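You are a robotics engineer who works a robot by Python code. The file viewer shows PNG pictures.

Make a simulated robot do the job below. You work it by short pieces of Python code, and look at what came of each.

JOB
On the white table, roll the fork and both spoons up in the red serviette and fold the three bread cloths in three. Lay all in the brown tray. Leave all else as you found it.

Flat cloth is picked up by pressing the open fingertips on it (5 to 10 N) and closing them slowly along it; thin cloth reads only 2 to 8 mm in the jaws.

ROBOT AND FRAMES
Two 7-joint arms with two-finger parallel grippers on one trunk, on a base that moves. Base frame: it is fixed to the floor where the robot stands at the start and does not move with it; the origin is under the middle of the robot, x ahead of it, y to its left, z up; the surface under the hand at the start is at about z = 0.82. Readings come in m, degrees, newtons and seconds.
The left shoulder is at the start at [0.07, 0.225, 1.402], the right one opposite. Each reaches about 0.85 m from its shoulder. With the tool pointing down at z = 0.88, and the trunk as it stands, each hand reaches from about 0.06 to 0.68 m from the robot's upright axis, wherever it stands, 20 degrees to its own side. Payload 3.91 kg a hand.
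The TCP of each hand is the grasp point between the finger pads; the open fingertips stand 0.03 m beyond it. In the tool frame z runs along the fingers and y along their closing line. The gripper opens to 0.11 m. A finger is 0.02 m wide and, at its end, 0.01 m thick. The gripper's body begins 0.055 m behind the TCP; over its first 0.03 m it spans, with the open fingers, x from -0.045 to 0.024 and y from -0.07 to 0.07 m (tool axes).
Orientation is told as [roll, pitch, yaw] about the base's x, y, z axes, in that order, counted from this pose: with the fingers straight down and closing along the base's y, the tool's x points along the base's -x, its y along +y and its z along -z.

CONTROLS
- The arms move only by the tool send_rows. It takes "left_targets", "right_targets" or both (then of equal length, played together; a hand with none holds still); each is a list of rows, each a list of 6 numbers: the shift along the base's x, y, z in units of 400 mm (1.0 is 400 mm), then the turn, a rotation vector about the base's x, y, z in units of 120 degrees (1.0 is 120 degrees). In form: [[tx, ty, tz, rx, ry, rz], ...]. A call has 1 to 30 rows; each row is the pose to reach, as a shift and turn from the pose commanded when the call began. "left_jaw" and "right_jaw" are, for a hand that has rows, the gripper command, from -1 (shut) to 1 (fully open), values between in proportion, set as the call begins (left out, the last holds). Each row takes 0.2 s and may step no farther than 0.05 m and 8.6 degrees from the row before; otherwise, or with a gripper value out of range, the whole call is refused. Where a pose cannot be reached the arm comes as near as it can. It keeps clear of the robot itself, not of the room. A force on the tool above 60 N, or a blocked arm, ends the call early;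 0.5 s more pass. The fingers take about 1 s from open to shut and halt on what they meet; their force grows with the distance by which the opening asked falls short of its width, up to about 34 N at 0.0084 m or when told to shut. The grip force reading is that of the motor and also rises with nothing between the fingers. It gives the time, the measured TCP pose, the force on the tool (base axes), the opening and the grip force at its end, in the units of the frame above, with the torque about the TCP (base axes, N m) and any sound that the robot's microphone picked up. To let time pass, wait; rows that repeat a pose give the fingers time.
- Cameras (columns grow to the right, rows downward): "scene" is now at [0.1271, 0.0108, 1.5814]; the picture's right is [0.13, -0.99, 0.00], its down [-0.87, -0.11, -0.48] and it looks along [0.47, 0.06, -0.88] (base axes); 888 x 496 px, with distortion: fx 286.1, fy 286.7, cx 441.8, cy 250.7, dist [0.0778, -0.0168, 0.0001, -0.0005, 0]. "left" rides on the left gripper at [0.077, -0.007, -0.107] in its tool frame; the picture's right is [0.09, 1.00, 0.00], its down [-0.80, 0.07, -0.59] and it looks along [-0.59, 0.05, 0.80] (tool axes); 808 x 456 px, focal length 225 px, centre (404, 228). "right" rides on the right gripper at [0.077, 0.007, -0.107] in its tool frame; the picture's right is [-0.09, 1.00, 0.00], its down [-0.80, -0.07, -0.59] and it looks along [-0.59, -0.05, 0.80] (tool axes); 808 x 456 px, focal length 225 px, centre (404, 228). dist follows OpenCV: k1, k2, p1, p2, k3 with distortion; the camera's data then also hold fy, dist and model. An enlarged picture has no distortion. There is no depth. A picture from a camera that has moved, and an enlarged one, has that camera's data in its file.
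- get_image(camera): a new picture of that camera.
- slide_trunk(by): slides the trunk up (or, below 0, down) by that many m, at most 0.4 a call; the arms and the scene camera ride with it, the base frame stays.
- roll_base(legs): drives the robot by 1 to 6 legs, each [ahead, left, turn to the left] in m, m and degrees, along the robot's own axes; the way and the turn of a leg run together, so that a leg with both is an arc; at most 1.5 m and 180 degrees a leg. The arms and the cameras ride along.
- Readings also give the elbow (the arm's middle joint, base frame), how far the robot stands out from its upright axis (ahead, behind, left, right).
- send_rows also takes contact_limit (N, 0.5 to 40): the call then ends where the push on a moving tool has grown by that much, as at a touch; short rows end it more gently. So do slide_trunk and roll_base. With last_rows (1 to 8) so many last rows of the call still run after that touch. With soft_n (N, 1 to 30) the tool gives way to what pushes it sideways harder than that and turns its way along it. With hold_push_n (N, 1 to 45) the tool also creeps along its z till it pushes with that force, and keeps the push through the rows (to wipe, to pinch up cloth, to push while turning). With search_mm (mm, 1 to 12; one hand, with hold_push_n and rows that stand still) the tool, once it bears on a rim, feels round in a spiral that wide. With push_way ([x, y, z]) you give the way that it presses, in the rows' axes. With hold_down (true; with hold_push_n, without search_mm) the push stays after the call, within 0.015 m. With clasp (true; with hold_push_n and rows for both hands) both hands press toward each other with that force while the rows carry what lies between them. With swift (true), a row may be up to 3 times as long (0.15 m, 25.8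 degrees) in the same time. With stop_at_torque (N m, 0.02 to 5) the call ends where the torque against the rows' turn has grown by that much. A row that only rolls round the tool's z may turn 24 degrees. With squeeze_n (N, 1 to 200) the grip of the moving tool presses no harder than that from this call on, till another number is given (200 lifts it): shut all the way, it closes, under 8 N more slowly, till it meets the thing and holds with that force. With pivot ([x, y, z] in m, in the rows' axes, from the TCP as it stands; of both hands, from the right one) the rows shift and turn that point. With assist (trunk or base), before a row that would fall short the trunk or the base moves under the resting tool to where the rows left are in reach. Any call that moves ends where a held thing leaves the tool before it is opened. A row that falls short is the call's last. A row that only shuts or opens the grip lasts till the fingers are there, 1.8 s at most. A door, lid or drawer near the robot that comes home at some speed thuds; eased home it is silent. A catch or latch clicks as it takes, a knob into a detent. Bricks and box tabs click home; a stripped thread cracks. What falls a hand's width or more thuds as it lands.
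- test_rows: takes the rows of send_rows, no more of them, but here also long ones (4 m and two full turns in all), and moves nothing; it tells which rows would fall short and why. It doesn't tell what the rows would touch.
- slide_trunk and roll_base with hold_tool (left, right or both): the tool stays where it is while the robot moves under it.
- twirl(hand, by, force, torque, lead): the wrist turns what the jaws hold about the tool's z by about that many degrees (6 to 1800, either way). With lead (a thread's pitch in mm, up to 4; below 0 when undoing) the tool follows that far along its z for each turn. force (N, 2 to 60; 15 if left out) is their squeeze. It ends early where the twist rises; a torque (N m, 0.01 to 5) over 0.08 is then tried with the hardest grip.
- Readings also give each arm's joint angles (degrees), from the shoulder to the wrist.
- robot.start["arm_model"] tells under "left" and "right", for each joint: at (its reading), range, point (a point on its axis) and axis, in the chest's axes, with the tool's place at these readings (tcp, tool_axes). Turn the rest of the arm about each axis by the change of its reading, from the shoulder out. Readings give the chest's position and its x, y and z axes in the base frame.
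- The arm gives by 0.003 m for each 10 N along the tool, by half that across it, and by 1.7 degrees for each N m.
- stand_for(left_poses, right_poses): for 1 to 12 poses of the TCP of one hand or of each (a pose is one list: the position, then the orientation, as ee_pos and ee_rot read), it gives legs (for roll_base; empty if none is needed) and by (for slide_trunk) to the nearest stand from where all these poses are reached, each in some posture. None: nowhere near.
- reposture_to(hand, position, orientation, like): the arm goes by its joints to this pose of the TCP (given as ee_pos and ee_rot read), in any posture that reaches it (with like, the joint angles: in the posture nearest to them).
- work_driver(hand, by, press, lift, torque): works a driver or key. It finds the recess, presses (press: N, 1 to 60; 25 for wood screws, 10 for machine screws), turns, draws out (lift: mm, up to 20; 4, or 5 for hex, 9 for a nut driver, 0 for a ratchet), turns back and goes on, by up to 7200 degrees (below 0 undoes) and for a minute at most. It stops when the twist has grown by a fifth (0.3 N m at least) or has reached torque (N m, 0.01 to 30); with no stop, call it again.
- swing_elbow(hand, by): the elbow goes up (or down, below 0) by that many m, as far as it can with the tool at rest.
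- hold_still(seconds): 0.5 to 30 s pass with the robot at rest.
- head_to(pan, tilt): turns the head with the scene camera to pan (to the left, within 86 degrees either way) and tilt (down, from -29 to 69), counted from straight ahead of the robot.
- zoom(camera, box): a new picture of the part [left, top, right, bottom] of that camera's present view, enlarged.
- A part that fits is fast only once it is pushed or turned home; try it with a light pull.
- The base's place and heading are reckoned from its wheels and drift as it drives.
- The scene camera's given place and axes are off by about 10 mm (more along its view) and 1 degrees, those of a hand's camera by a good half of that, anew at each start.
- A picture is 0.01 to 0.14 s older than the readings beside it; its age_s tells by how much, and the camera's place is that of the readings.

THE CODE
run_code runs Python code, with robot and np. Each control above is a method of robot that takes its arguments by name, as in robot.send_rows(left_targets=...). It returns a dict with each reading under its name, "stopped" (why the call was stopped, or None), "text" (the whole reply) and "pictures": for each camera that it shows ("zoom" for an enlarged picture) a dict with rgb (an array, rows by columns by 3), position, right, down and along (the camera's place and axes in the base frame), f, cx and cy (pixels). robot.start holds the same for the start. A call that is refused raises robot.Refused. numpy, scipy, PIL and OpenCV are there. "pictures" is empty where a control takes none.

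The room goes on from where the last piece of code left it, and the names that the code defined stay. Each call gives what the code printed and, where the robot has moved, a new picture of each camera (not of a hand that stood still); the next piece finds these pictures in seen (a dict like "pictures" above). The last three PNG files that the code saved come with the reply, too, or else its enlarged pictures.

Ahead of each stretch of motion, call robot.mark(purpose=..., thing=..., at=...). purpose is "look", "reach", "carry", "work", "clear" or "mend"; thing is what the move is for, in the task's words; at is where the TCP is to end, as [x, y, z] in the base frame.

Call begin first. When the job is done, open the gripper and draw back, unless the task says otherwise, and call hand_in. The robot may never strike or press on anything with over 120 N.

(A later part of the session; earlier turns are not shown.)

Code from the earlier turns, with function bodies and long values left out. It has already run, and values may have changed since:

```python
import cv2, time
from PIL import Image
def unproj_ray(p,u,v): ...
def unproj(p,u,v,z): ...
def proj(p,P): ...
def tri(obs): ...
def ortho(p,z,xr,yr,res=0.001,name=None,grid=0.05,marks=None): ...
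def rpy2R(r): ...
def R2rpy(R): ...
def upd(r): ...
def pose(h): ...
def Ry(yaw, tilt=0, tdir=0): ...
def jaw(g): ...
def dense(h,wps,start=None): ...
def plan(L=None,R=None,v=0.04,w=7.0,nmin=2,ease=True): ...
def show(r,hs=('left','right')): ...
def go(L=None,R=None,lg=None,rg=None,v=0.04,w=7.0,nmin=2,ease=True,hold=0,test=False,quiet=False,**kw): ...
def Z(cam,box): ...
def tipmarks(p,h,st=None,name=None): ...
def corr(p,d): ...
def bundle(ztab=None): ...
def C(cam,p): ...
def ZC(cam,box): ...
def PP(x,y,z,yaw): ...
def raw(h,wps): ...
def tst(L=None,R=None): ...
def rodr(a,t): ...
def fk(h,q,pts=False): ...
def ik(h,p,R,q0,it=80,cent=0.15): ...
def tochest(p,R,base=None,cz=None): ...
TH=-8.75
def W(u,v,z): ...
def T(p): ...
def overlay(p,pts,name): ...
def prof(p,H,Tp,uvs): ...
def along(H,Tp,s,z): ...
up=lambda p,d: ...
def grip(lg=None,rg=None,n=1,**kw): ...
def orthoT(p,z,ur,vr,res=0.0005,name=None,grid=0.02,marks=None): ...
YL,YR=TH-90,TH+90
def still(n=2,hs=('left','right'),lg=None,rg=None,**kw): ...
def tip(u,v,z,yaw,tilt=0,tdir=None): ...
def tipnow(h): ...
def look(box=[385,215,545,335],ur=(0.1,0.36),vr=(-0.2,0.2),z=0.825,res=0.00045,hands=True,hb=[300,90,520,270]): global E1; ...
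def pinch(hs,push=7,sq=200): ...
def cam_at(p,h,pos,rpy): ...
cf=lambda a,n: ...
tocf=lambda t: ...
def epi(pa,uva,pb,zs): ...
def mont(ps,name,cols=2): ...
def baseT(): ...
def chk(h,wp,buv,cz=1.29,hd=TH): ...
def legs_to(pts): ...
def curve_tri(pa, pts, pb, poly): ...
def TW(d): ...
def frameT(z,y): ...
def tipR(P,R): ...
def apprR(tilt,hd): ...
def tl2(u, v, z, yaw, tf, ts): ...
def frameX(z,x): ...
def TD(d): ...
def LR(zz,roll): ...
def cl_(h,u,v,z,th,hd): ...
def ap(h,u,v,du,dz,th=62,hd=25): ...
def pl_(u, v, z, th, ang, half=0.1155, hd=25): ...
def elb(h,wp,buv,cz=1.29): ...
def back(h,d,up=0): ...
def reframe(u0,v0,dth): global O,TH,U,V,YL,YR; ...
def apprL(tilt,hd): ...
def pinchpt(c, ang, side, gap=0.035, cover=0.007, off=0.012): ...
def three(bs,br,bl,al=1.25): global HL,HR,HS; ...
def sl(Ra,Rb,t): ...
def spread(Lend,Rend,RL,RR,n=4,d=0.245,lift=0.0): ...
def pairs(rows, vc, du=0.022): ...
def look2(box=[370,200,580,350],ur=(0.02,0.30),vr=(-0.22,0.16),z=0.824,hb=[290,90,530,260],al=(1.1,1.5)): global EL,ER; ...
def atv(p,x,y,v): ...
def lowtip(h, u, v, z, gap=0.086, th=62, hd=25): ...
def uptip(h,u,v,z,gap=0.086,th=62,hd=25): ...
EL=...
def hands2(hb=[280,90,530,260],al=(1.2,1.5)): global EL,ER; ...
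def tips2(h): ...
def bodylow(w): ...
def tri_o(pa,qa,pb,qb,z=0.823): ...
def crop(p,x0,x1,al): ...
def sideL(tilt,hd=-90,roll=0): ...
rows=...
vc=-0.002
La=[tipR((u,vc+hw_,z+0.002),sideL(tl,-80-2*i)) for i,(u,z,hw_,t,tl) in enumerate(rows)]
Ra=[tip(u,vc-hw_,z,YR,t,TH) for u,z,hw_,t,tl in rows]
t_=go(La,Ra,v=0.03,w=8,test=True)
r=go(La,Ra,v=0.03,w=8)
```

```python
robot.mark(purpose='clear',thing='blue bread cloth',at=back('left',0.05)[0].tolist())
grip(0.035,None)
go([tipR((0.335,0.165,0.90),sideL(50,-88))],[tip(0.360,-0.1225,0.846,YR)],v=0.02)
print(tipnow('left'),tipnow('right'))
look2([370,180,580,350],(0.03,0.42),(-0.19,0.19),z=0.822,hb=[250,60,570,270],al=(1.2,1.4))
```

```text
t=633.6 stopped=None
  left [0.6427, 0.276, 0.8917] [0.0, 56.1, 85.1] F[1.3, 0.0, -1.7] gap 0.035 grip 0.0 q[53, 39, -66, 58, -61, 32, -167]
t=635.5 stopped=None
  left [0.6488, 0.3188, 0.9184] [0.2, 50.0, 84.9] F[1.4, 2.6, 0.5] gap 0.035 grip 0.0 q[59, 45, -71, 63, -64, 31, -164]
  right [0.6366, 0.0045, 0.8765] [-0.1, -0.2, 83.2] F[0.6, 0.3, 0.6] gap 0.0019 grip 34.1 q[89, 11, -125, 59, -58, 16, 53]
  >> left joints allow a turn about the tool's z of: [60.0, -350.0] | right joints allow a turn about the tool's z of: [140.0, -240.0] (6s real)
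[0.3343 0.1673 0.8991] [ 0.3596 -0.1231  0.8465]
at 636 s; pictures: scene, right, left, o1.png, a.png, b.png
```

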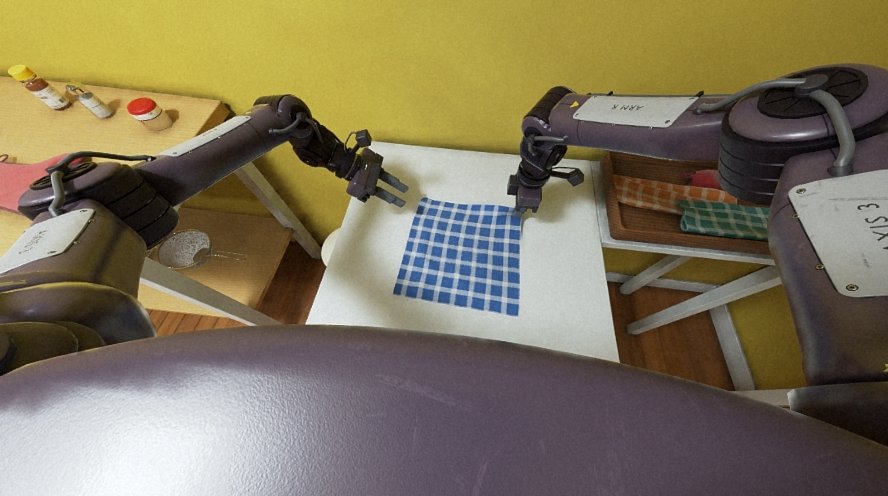

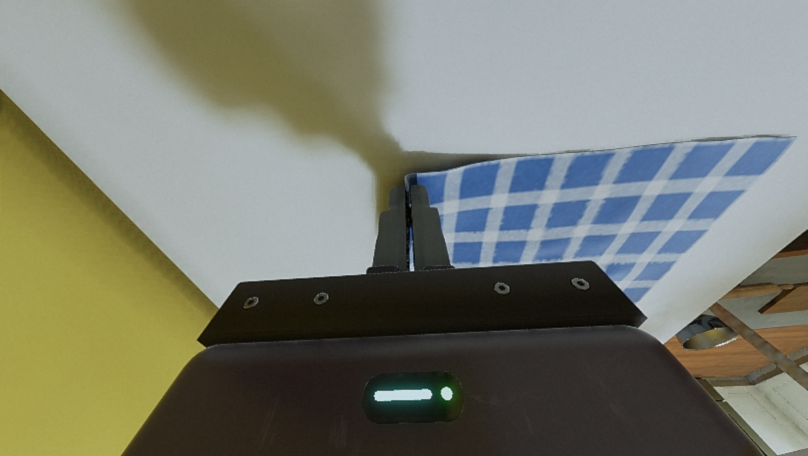

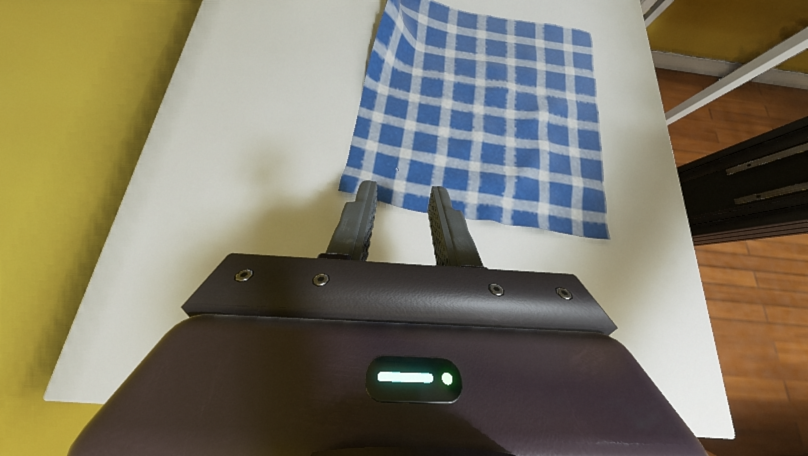

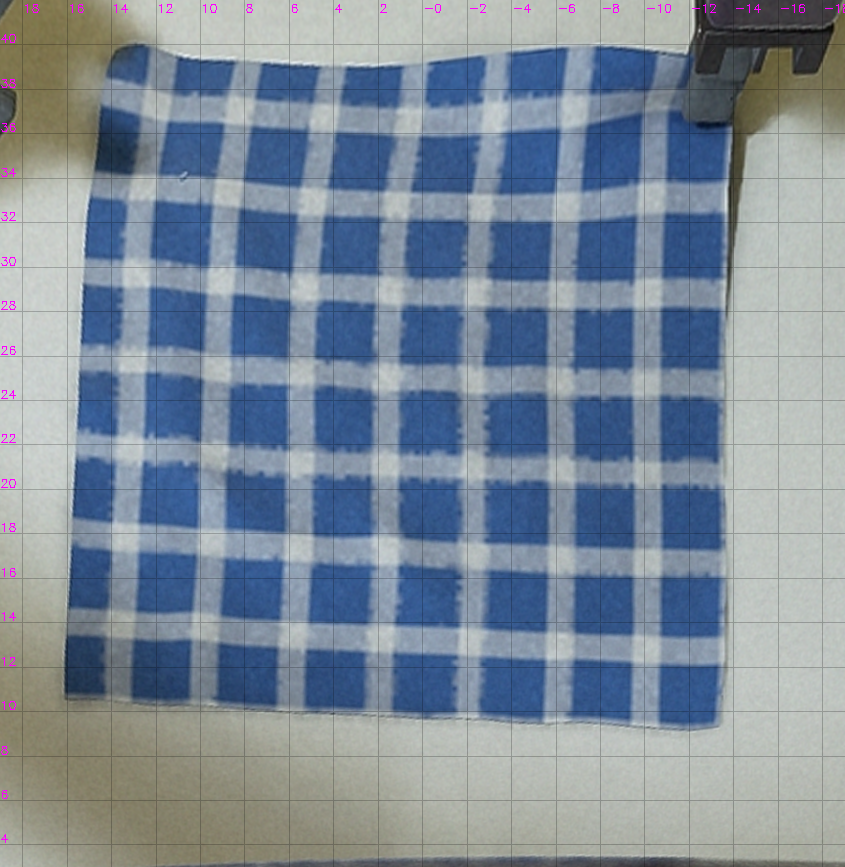

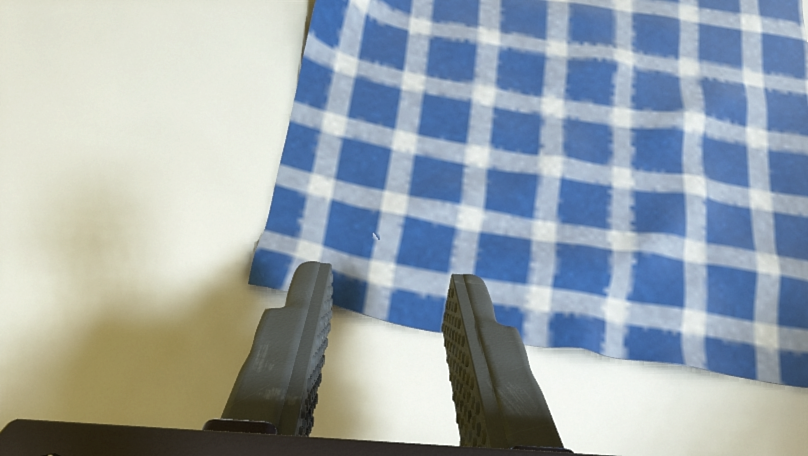

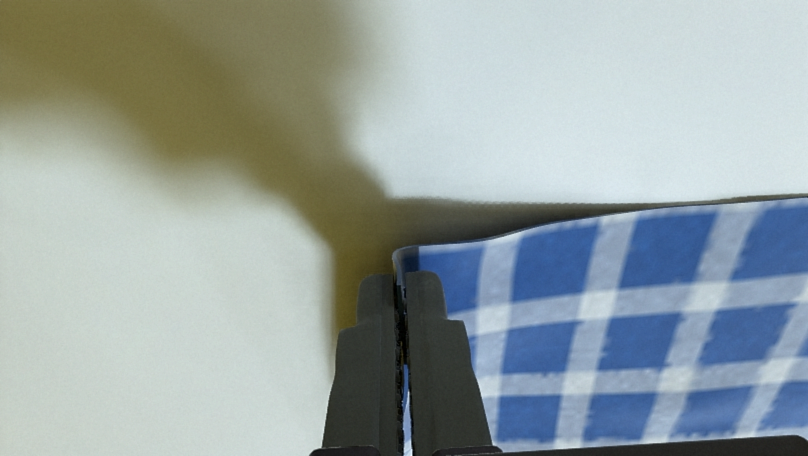

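```python
S1=ZC('scene',[405,188,445,218]);L1=ZC('left',[325,160,395,215]);R1=ZC('right',[730,115,808,175]);S2=ZC('scene',[495,295,535,325])
def sm(p,al): return cv2.resize(cv2.convertScaleAbs(p['rgb'],alpha=al),(600,338))
Image.fromarray(np.vstack([np.hstack([sm(S1,1.3),sm(L1,1.2)]),np.hstack([sm(S2,1.3),sm(R1,1.4)])])).save('a.png')
orthoT(L1,0.822,(0.35,0.42),(0.09,0.17),res=0.00015,name='o1.png',grid=0.01);
```

```text
at 636 s; pictures: a.png, o1.png
```

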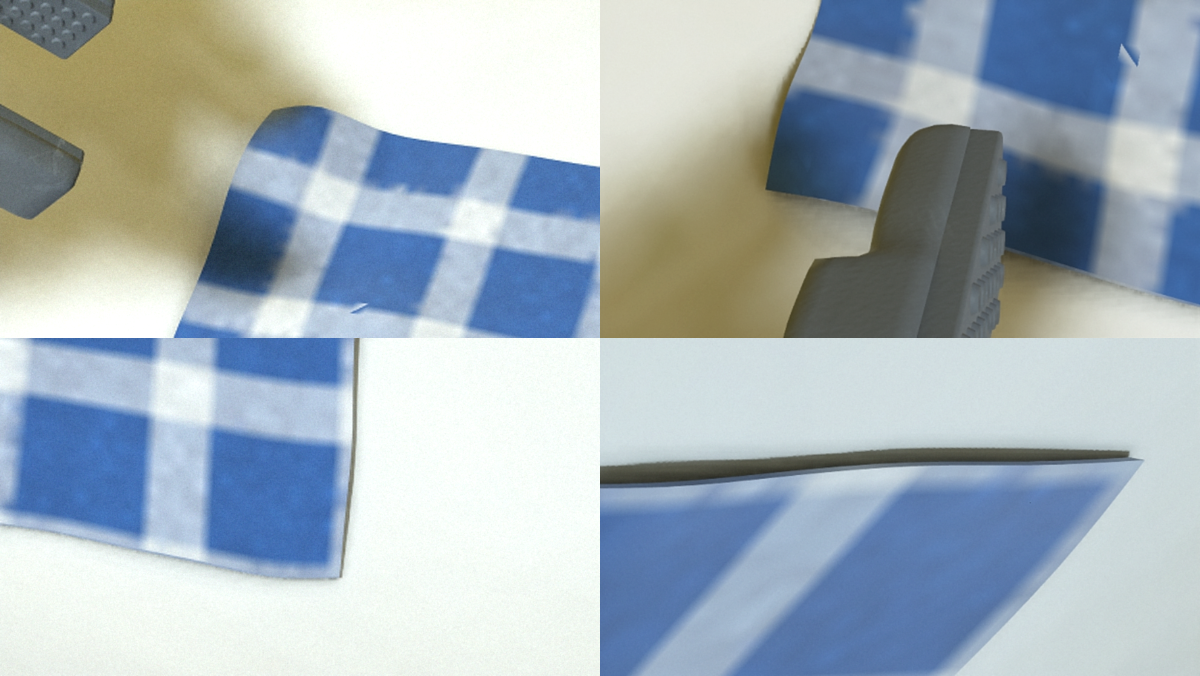

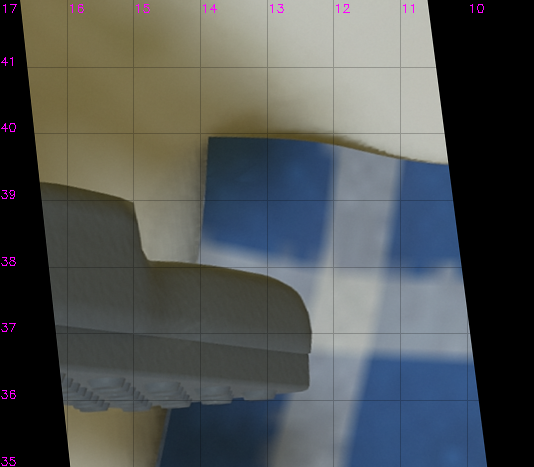

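```python
YI=YR
pc=np.array([0.3725,0.1305])
Lw=[tipR((0.355,0.15,0.89),sideL(25,-90)),tip(*pc,0.855,YI-4),tip(*pc,0.8235,YI-4)]
t_=go(Lw,None,v=0.018,w=8,test=True)
if 'every row' in t_['text']:
    robot.mark(purpose='reach',thing='blue bread cloth',at=Lw[-1][0].tolist())
    go(Lw,None,v=0.018,w=8,hold=1)
    print(tipnow('left'))
    L1=ZC('left',[310,120,510,260]);Image.fromarray(cv2.convertScaleAbs(L1['rgb'],alpha=1.2)).save('a.png')
```

```text
10 rows: every row is in reach
t=638.7 stopped=None
  left [0.6808, 0.2555, 0.8537] [-0.1, 0.0, 79.0] F[2.9, 2.2, 1.6] gap 0.035 grip 0.1 q[79, 11, -109, 46, -67, 6, -146]
  >> left joints allow a turn about the tool's z of: [50.0, -360.0] (10s real)
[0.3731 0.1313 0.8237]
at 639 s; pictures: scene, left, a.png
```

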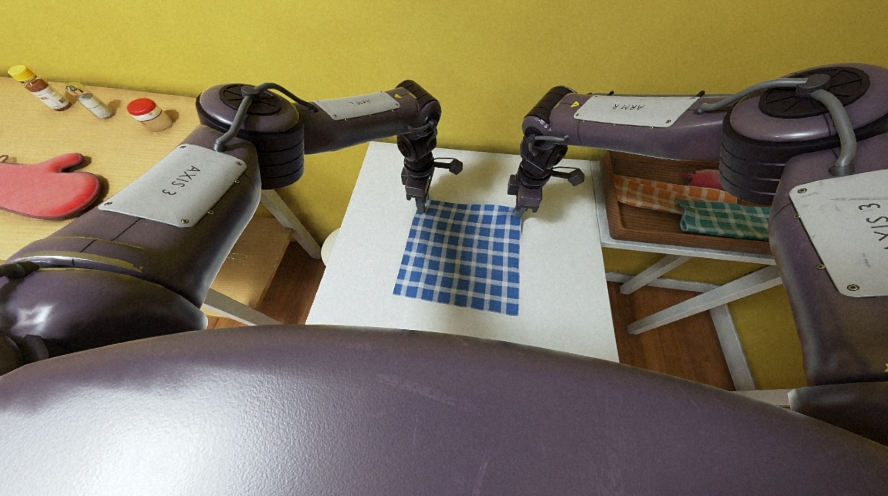

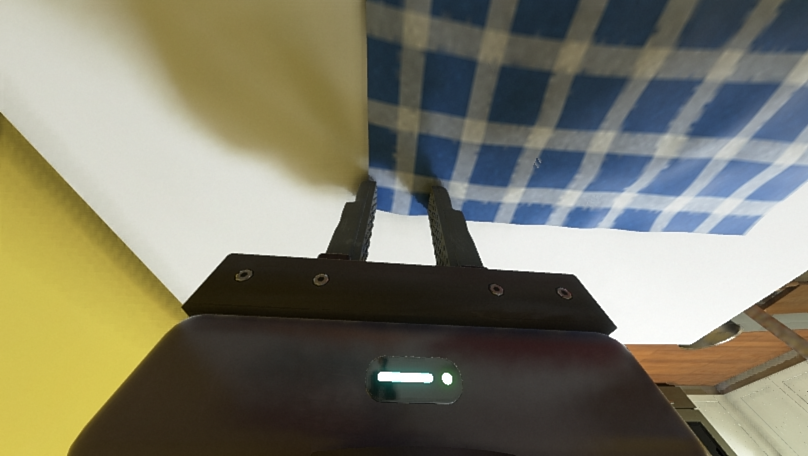

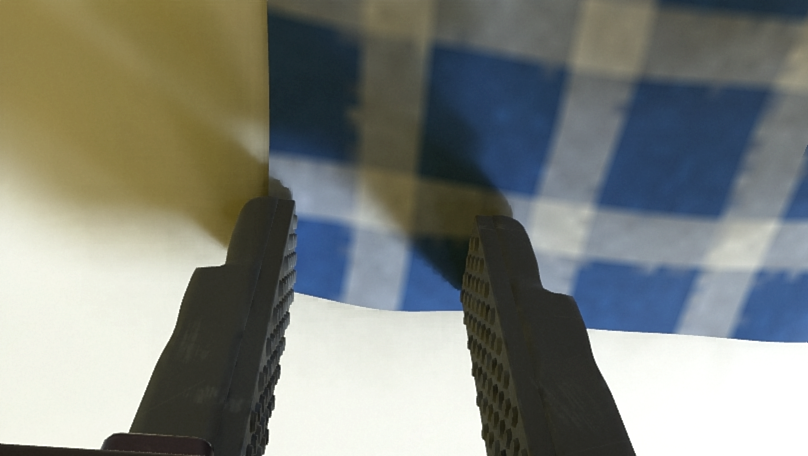

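```python
pinch(('left',))
print(tipnow('left'))
look2([370,180,580,350],(0.03,0.42),(-0.19,0.19),z=0.822,hb=[310,120,510,260],al=(1.3,1.4))
```

```text
t=639.5 stopped=None
  left [0.6805, 0.2551, 0.852] [-0.2, 0.1, 79.0] F[2.9, 0.1, 5.7] gap 0.035 grip 0.1 q[78, 11, -109, 46, -67, 6, -146]
t=641.3 stopped=None
  left [0.6803, 0.2551, 0.8519] [-0.3, 0.0, 79.0] F[0.2, 1.7, 7.5] gap 0.0 grip 26.4 q[78, 11, -109, 45, -67, 6, -146]
[0.3728 0.1309 0.8219]
at 641 s; pictures: scene, left, o1.png, a.png, b.png
```

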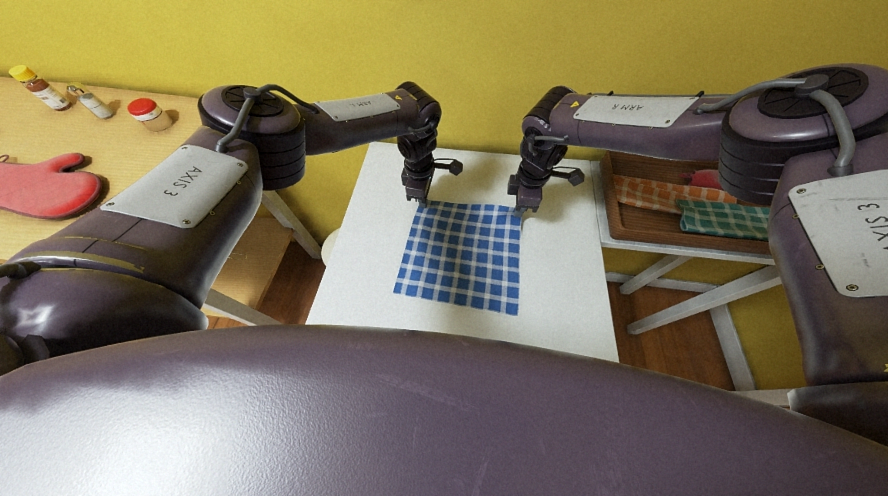

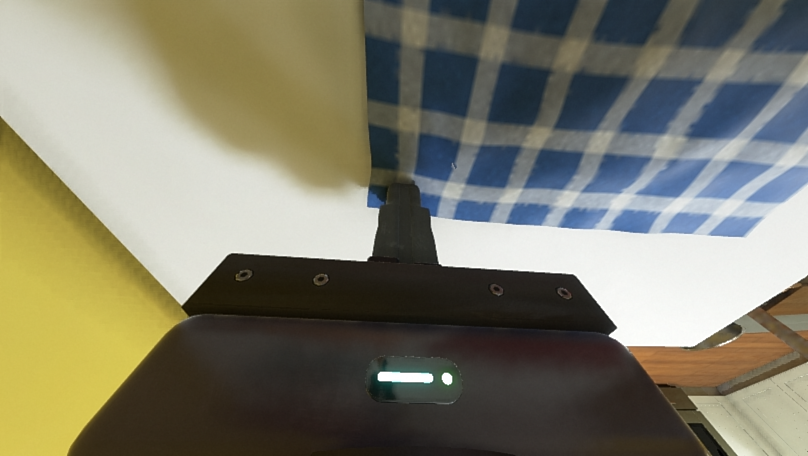

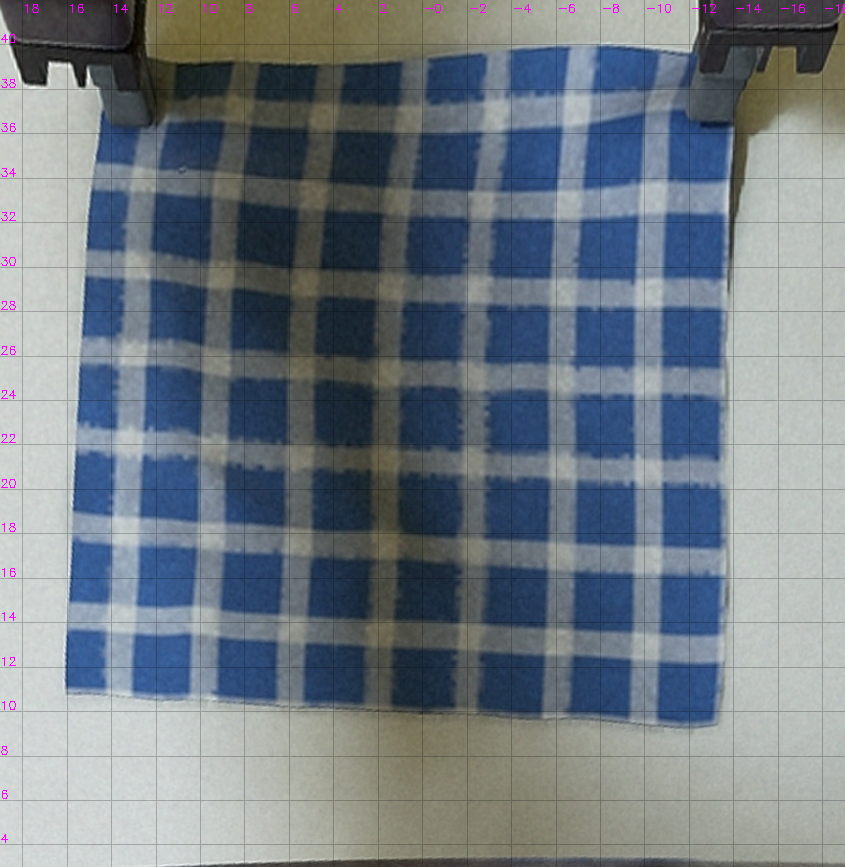

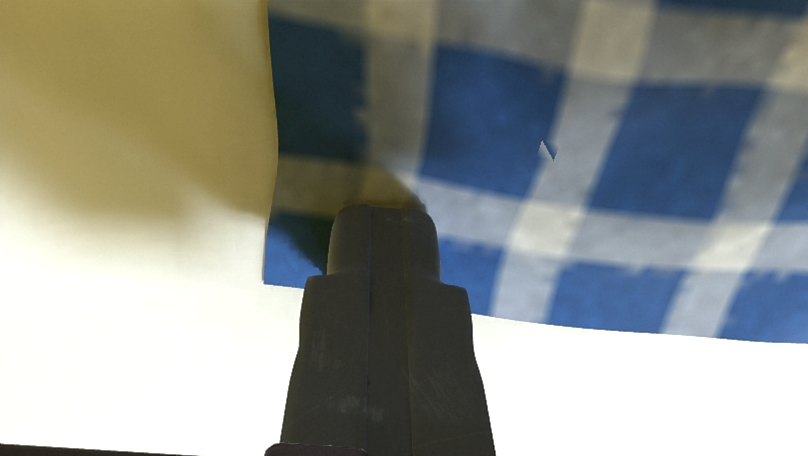

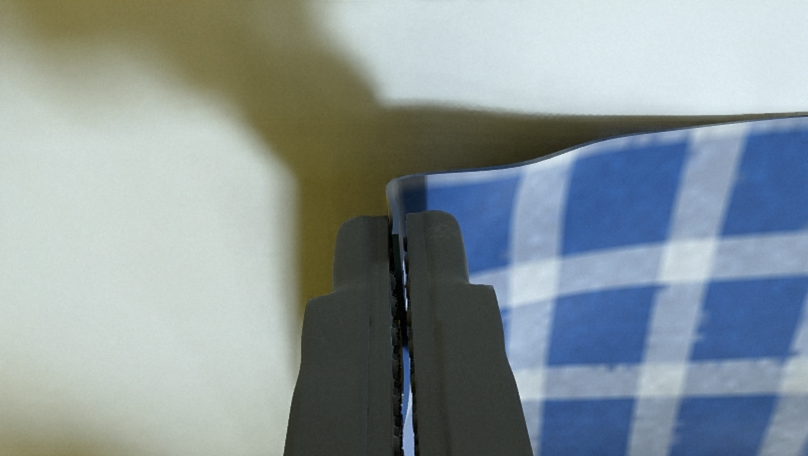

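```python
print(T(unproj(EL,264,283,0.822)),T(unproj(EL,276,160,0.822)),T(unproj(EL,490,316,0.822)))
pc=np.array([0.3715,0.1315])
robot.mark(purpose='mend',thing='blue bread cloth',at=tip(*pc,0.822,YI-4)[0].tolist())
go([tip(0.3725,0.131,0.832,YI-4)],None,v=0.01)
go([tip(*pc,0.831,YI-4),tip(*pc,0.8235,YI-4)],None,lg=0.036,v=0.003,hold=1)
L1=ZC('left',[310,120,510,260]);Image.fromarray(cv2.convertScaleAbs(L1['rgb'],alpha=1.3)).save('b.png')
pinch(('left',),push=9.5)
print(tipnow('left'))
L1=ZC('left',[310,120,510,260]);Image.fromarray(cv2.convertScaleAbs(L1['rgb'],alpha=1.3)).save('a.png')
```

```text
[0.3985 0.1401 0.822 ] [0.3939 0.1123 0.822 ] [0.3489 0.1476 0.822 ]
t=642.4 stopped=None
  left [0.6805, 0.2553, 0.8598] [-0.3, 0.1, 79.0] F[0.8, 2.4, 1.2] gap 0.0 grip 26.2 q[79, 12, -108, 47, -67, 5, -146]
  >> left joints allow a turn about the tool's z of: [50.0, -360.0] (3s real)
t=643.9 stopped=None
  left [0.679, 0.2554, 0.853] [0.4, -0.3, 79.0] F[2.9, 3.5, 0.5] gap 0.0361 grip 0.1 q[79, 10, -109, 45, -67, 6, -146]
  >> left joints allow a turn about the tool's z of: [50.0, -360.0] (3s real)
t=644.8 stopped=None
  left [0.6792, 0.2555, 0.8518] [0.2, -0.3, 79.0] F[0.9, 3.1, 10.2] gap 0.0357 grip 0.1 q[78, 10, -109, 44, -67, 6, -146]
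t=646.2 stopped=None
  left [0.6803, 0.2547, 0.8518] [0.0, 0.0, 79.2] F[1.1, 2.1, 9.2] gap 0.0027 grip 27.1 q[78, 10, -109, 45, -67, 6, -146]
[0.3726 0.1305 0.8218]
at 646 s; pictures: scene, b.png, a.png
```

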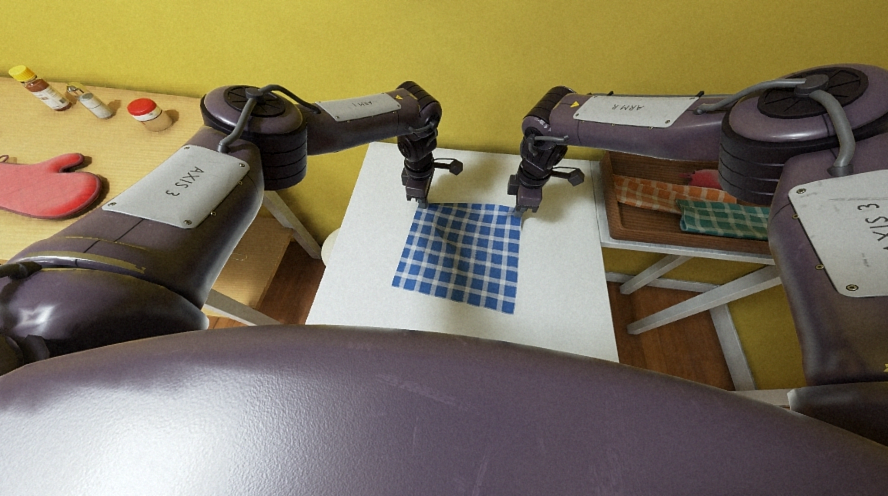

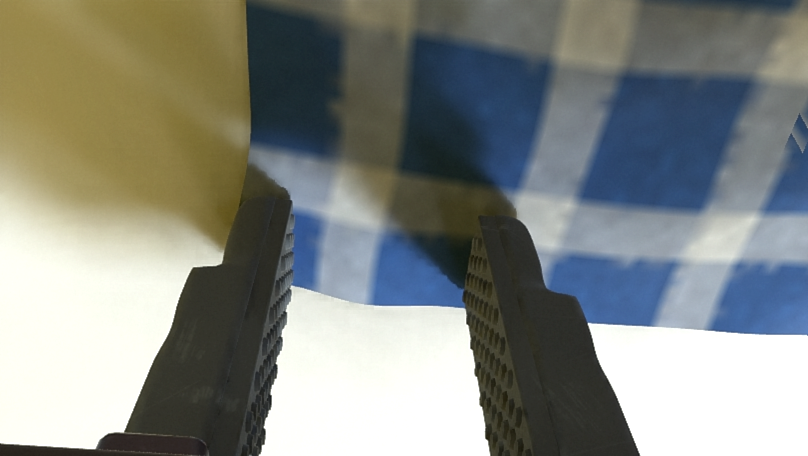

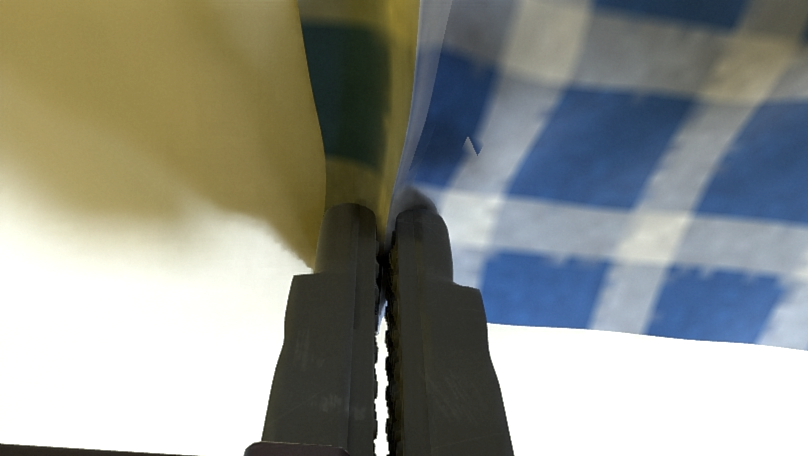

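```python
look([370,180,580,350],(0.03,0.42),(-0.19,0.21),z=0.822,res=0.00045,hands=False);print(tipnow('left'),tipnow('right'))
```

```text
[0.3726 0.1305 0.8218] [ 0.3598 -0.1245  0.8465]
at 646 s; pictures: o1.png
```

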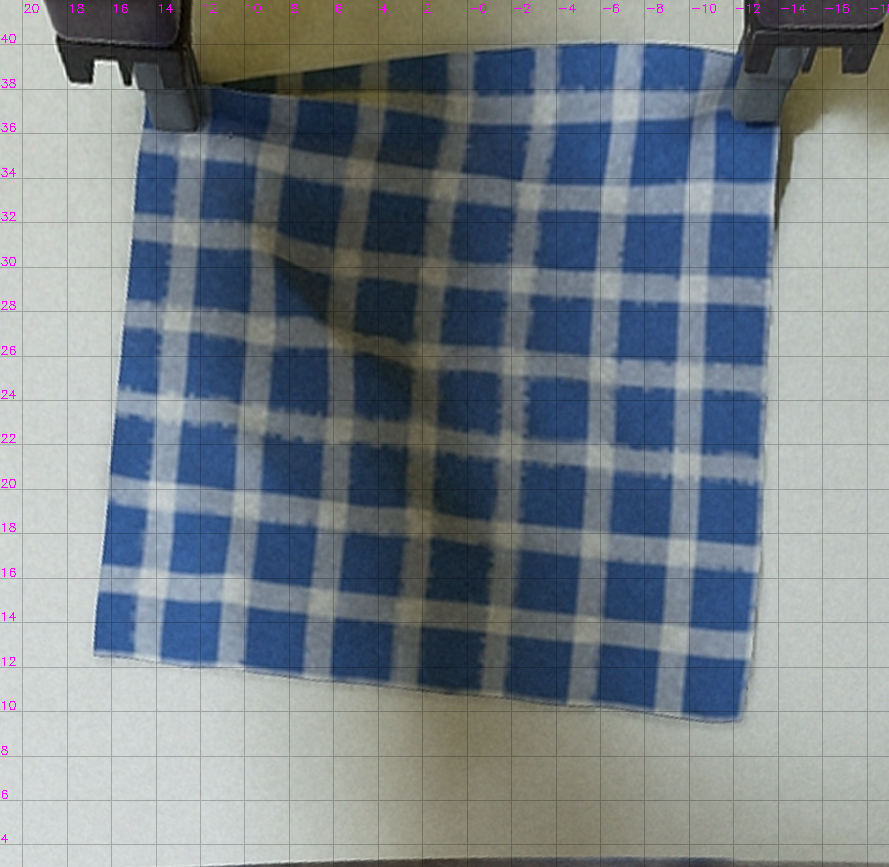

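```python
CF={'o':np.array([0.0945,-0.1235]),'a':-5.9}
def cf(al,lat):
    a=np.radians(CF['a']);return CF['o']+al*np.array([np.cos(a),np.sin(a)])+lat*np.array([-np.sin(a),np.cos(a)])
def cl2(al,lat,z): return tip(*cf(al,lat),z,YI+CF['a'])
def cr2(al,lat,z): return tip(*cf(al,lat),z,YR+CF['a'])
La=[cl2(a_,0.281,z) for a_,z in ((0.247,0.840),(0.228,0.862),(0.197,0.870),(0.174,0.857),(0.161,0.839))]
Ra=[cr2(a_,l_,z) for a_,l_,z in ((0.256,0.020,0.866),(0.233,0.018,0.886),(0.197,0.018,0.892),(0.155,0.018,0.870),(0.131,0.018,0.839))]
t_=go(La,Ra,v=0.02,test=True)
if 'every row' in t_['text']:
    robot.mark(purpose='work',thing='blue bread cloth',at=La[-1][0].tolist())
    go(La,Ra,v=0.02)
    print(tipnow('left'),tipnow('right'))
    look2([370,190,580,340],(0.06,0.36),(-0.19,0.21),z=0.824,hb=[290,90,530,260],al=(1.3,1.4))
```

```text
10 rows: every row is in reach
t=649.2 stopped=None
  left [0.5915, 0.2758, 0.8656] [0.3, 0.0, 77.3] F[1.3, 0.7, 0.2] gap 0.0027 grip 26.4 q[80, 28, -106, 79, -68, -5, -134]
  right [0.5053, 0.0262, 0.8693] [0.0, 0.1, 77.1] F[0.9, 0.5, 2.4] gap 0.0019 grip 33.8 q[89, 26, -120, 94, -60, -4, 74]
  >> left joints allow a turn about the tool's z of: [60.0, -310.0] | right joints allow a turn about the tool's z of: [110.0, -260.0] (9s real)
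[0.2818 0.1407 0.8356] [ 0.2266 -0.1176  0.8393]
at 649 s; pictures: scene, right, left, o1.png, a.png, b.png
```

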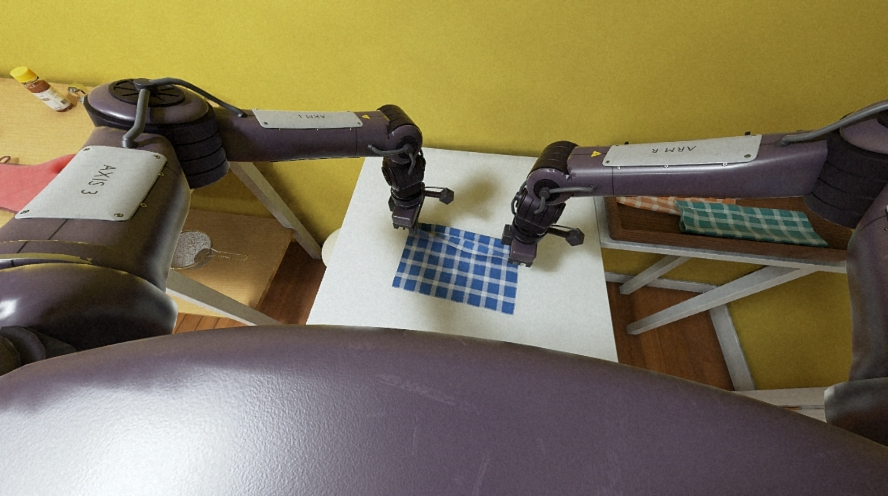

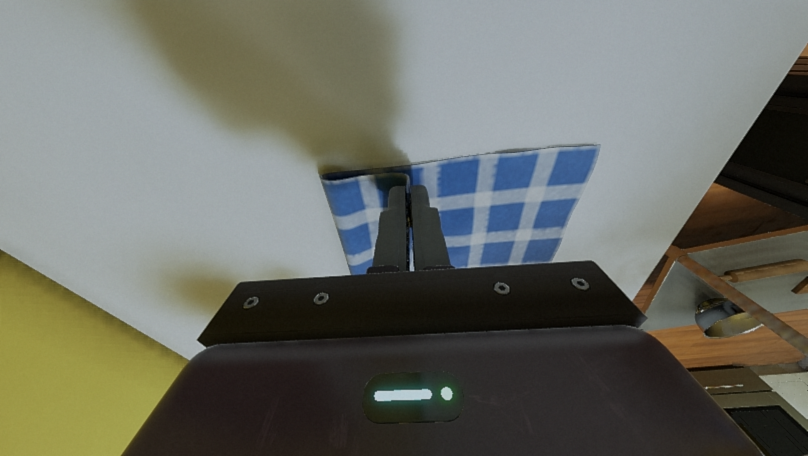

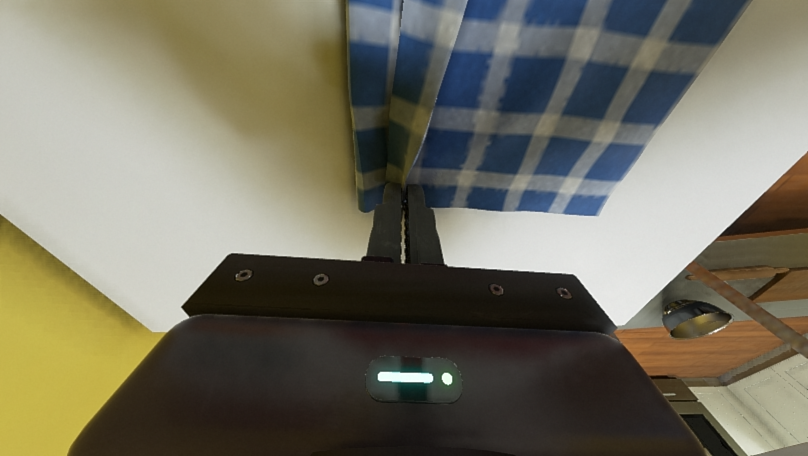

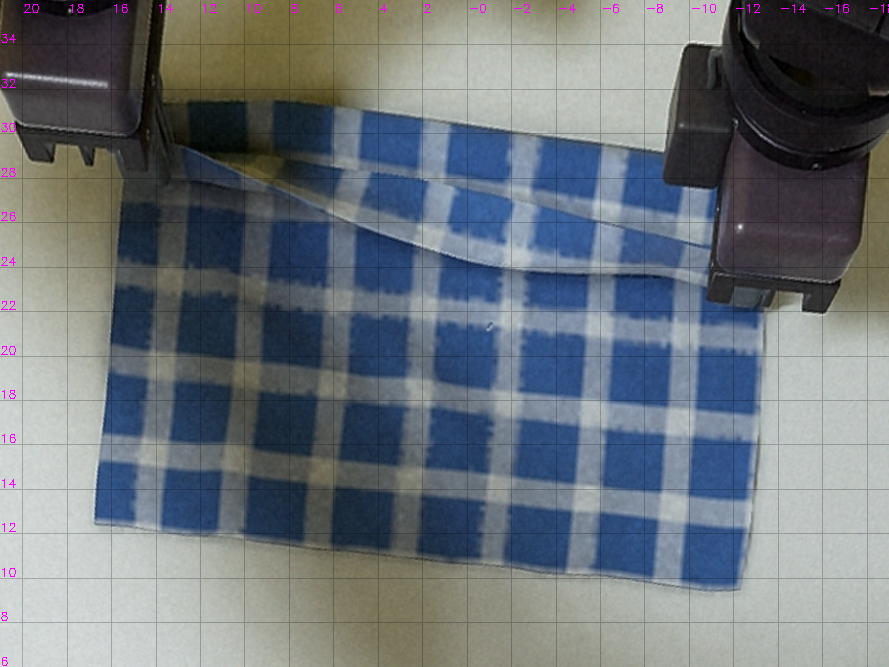

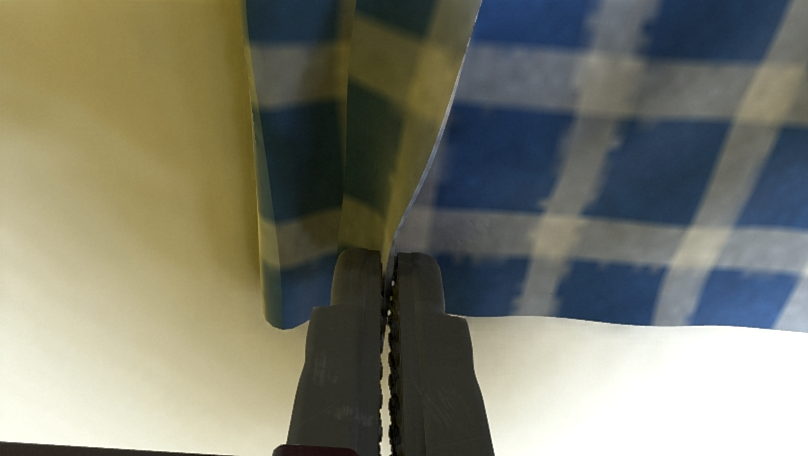

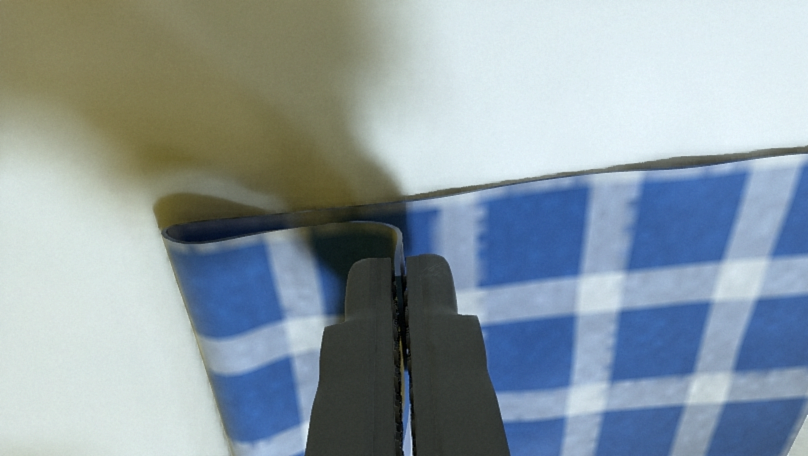

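```python
grip(0.05,0.046)
look2([370,190,580,340],(0.06,0.36),(-0.19,0.21),z=0.824,hb=[290,90,530,260],al=(1.5,1.4))
```

```text
t=650.4 stopped=None
  left [0.5921, 0.2755, 0.8655] [0.5, 0.0, 77.4] F[0.7, 2.2, 0.7] gap 0.0498 grip 0.0 q[80, 28, -106, 79, -68, -5, -134]
  right [0.506, 0.0263, 0.8692] [0.2, 0.1, 77.1] F[1.9, -0.5, 0.4] gap 0.0456 grip 0.0 q[89, 26, -120, 94, -60, -3, 73]
at 650 s; pictures: scene, right, left, o1.png, a.png, b.png
```

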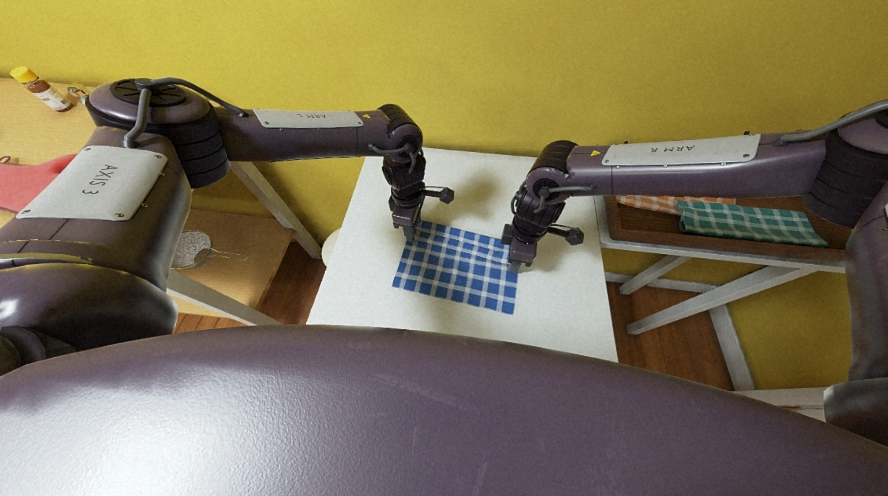

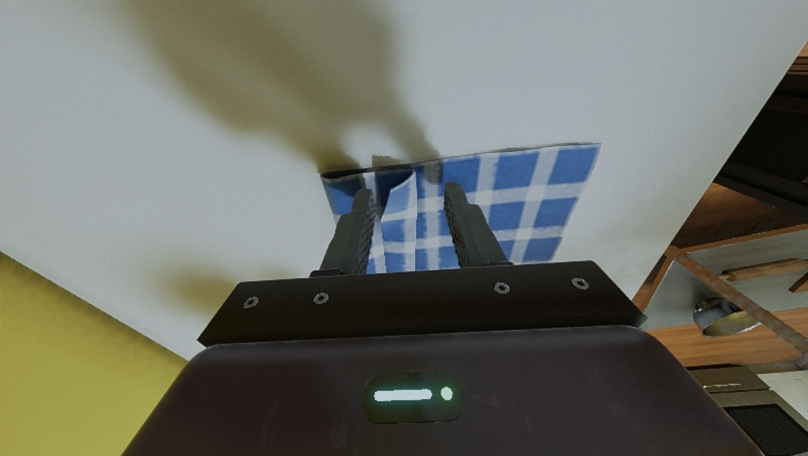

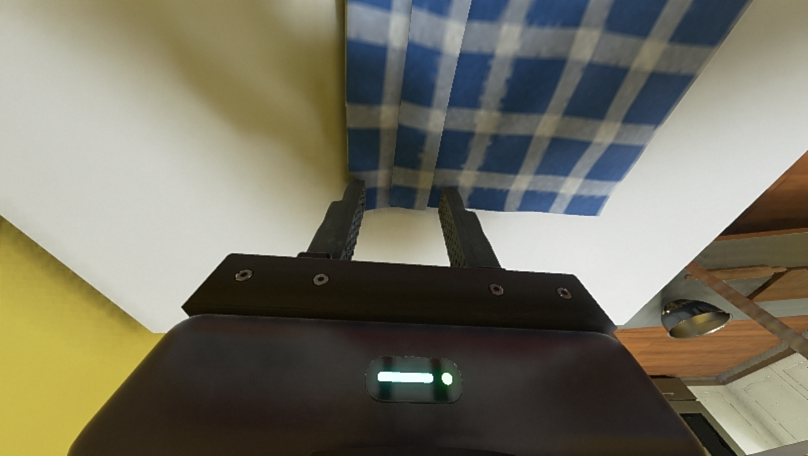

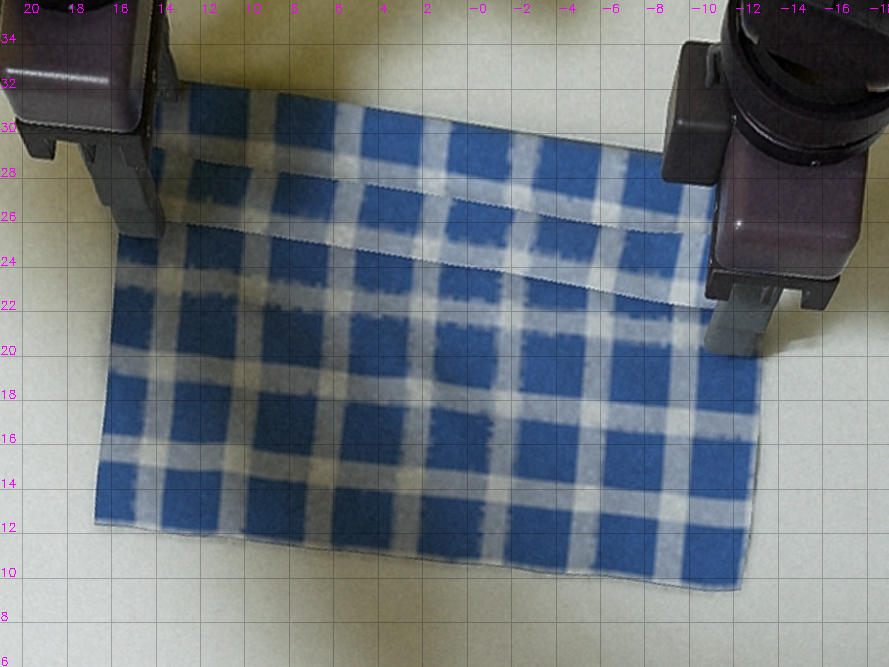

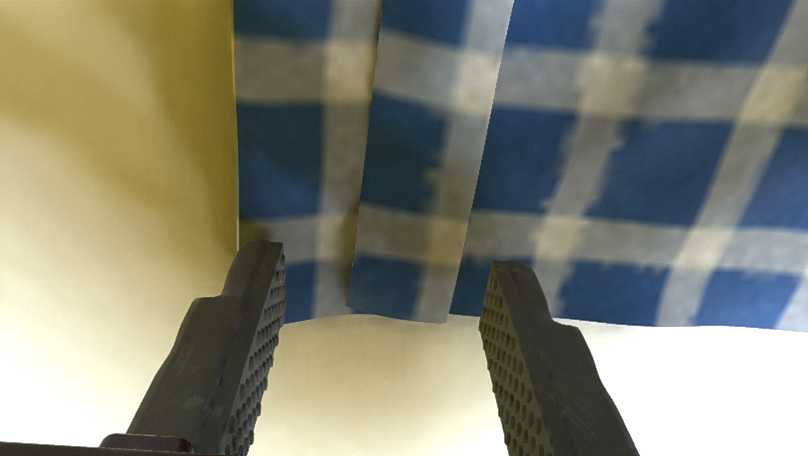

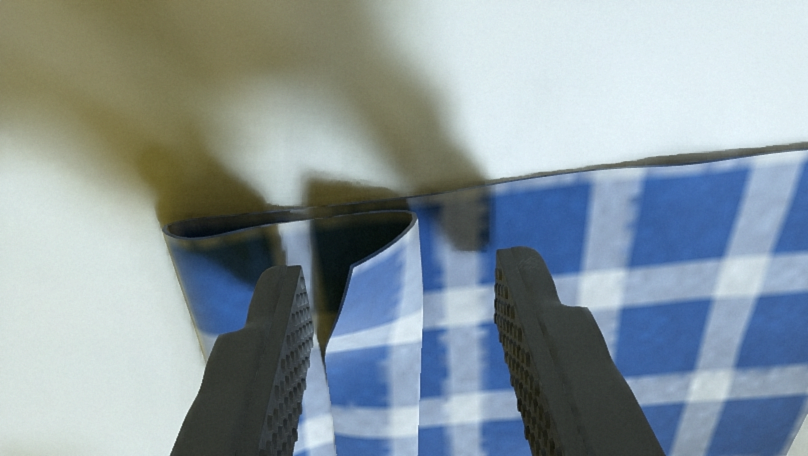

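```python
La=[cl2(a_,0.279,z) for a_,z in ((0.156,0.830),(0.147,0.8256),(0.118,0.826),(0.090,0.8265),(0.070,0.835))]
Ra=[cr2(a_,0.016,z) for a_,z in ((0.131,0.833),(0.126,0.8262),(0.101,0.826),(0.077,0.8265),(0.062,0.835))]
robot.mark(purpose='work',thing='blue bread cloth',at=La[-1][0].tolist())
go(La,Ra,v=0.01)
print(tipnow('left'),tipnow('right'))
look2([370,190,580,340],(0.06,0.36),(-0.19,0.21),z=0.824,hb=[270,80,550,260],al=(1.4,1.3))
```

```text
t=653.1 stopped=None
  left [0.5034, 0.2927, 0.865] [0.0, -0.1, 76.9] F[0.5, 1.0, 2.2] gap 0.0498 grip 0.0 q[78, 38, -106, 101, -68, -14, -124]
  right [0.4376, 0.0381, 0.8651] [-0.2, 0.0, 77.1] F[-0.2, -0.6, -2.4] gap 0.0456 grip 0.0 q[88, 29, -121, 108, -60, -11, 82]
  >> left joints allow a turn about the tool's z of: [50.0, -300.0] | right joints allow a turn about the tool's z of: [100.0, -260.0] (10s real)
[0.1925 0.1468 0.835 ] [ 0.158  -0.1139  0.8351]
at 653 s; pictures: scene, right, left, o1.png, a.png, b.png
```

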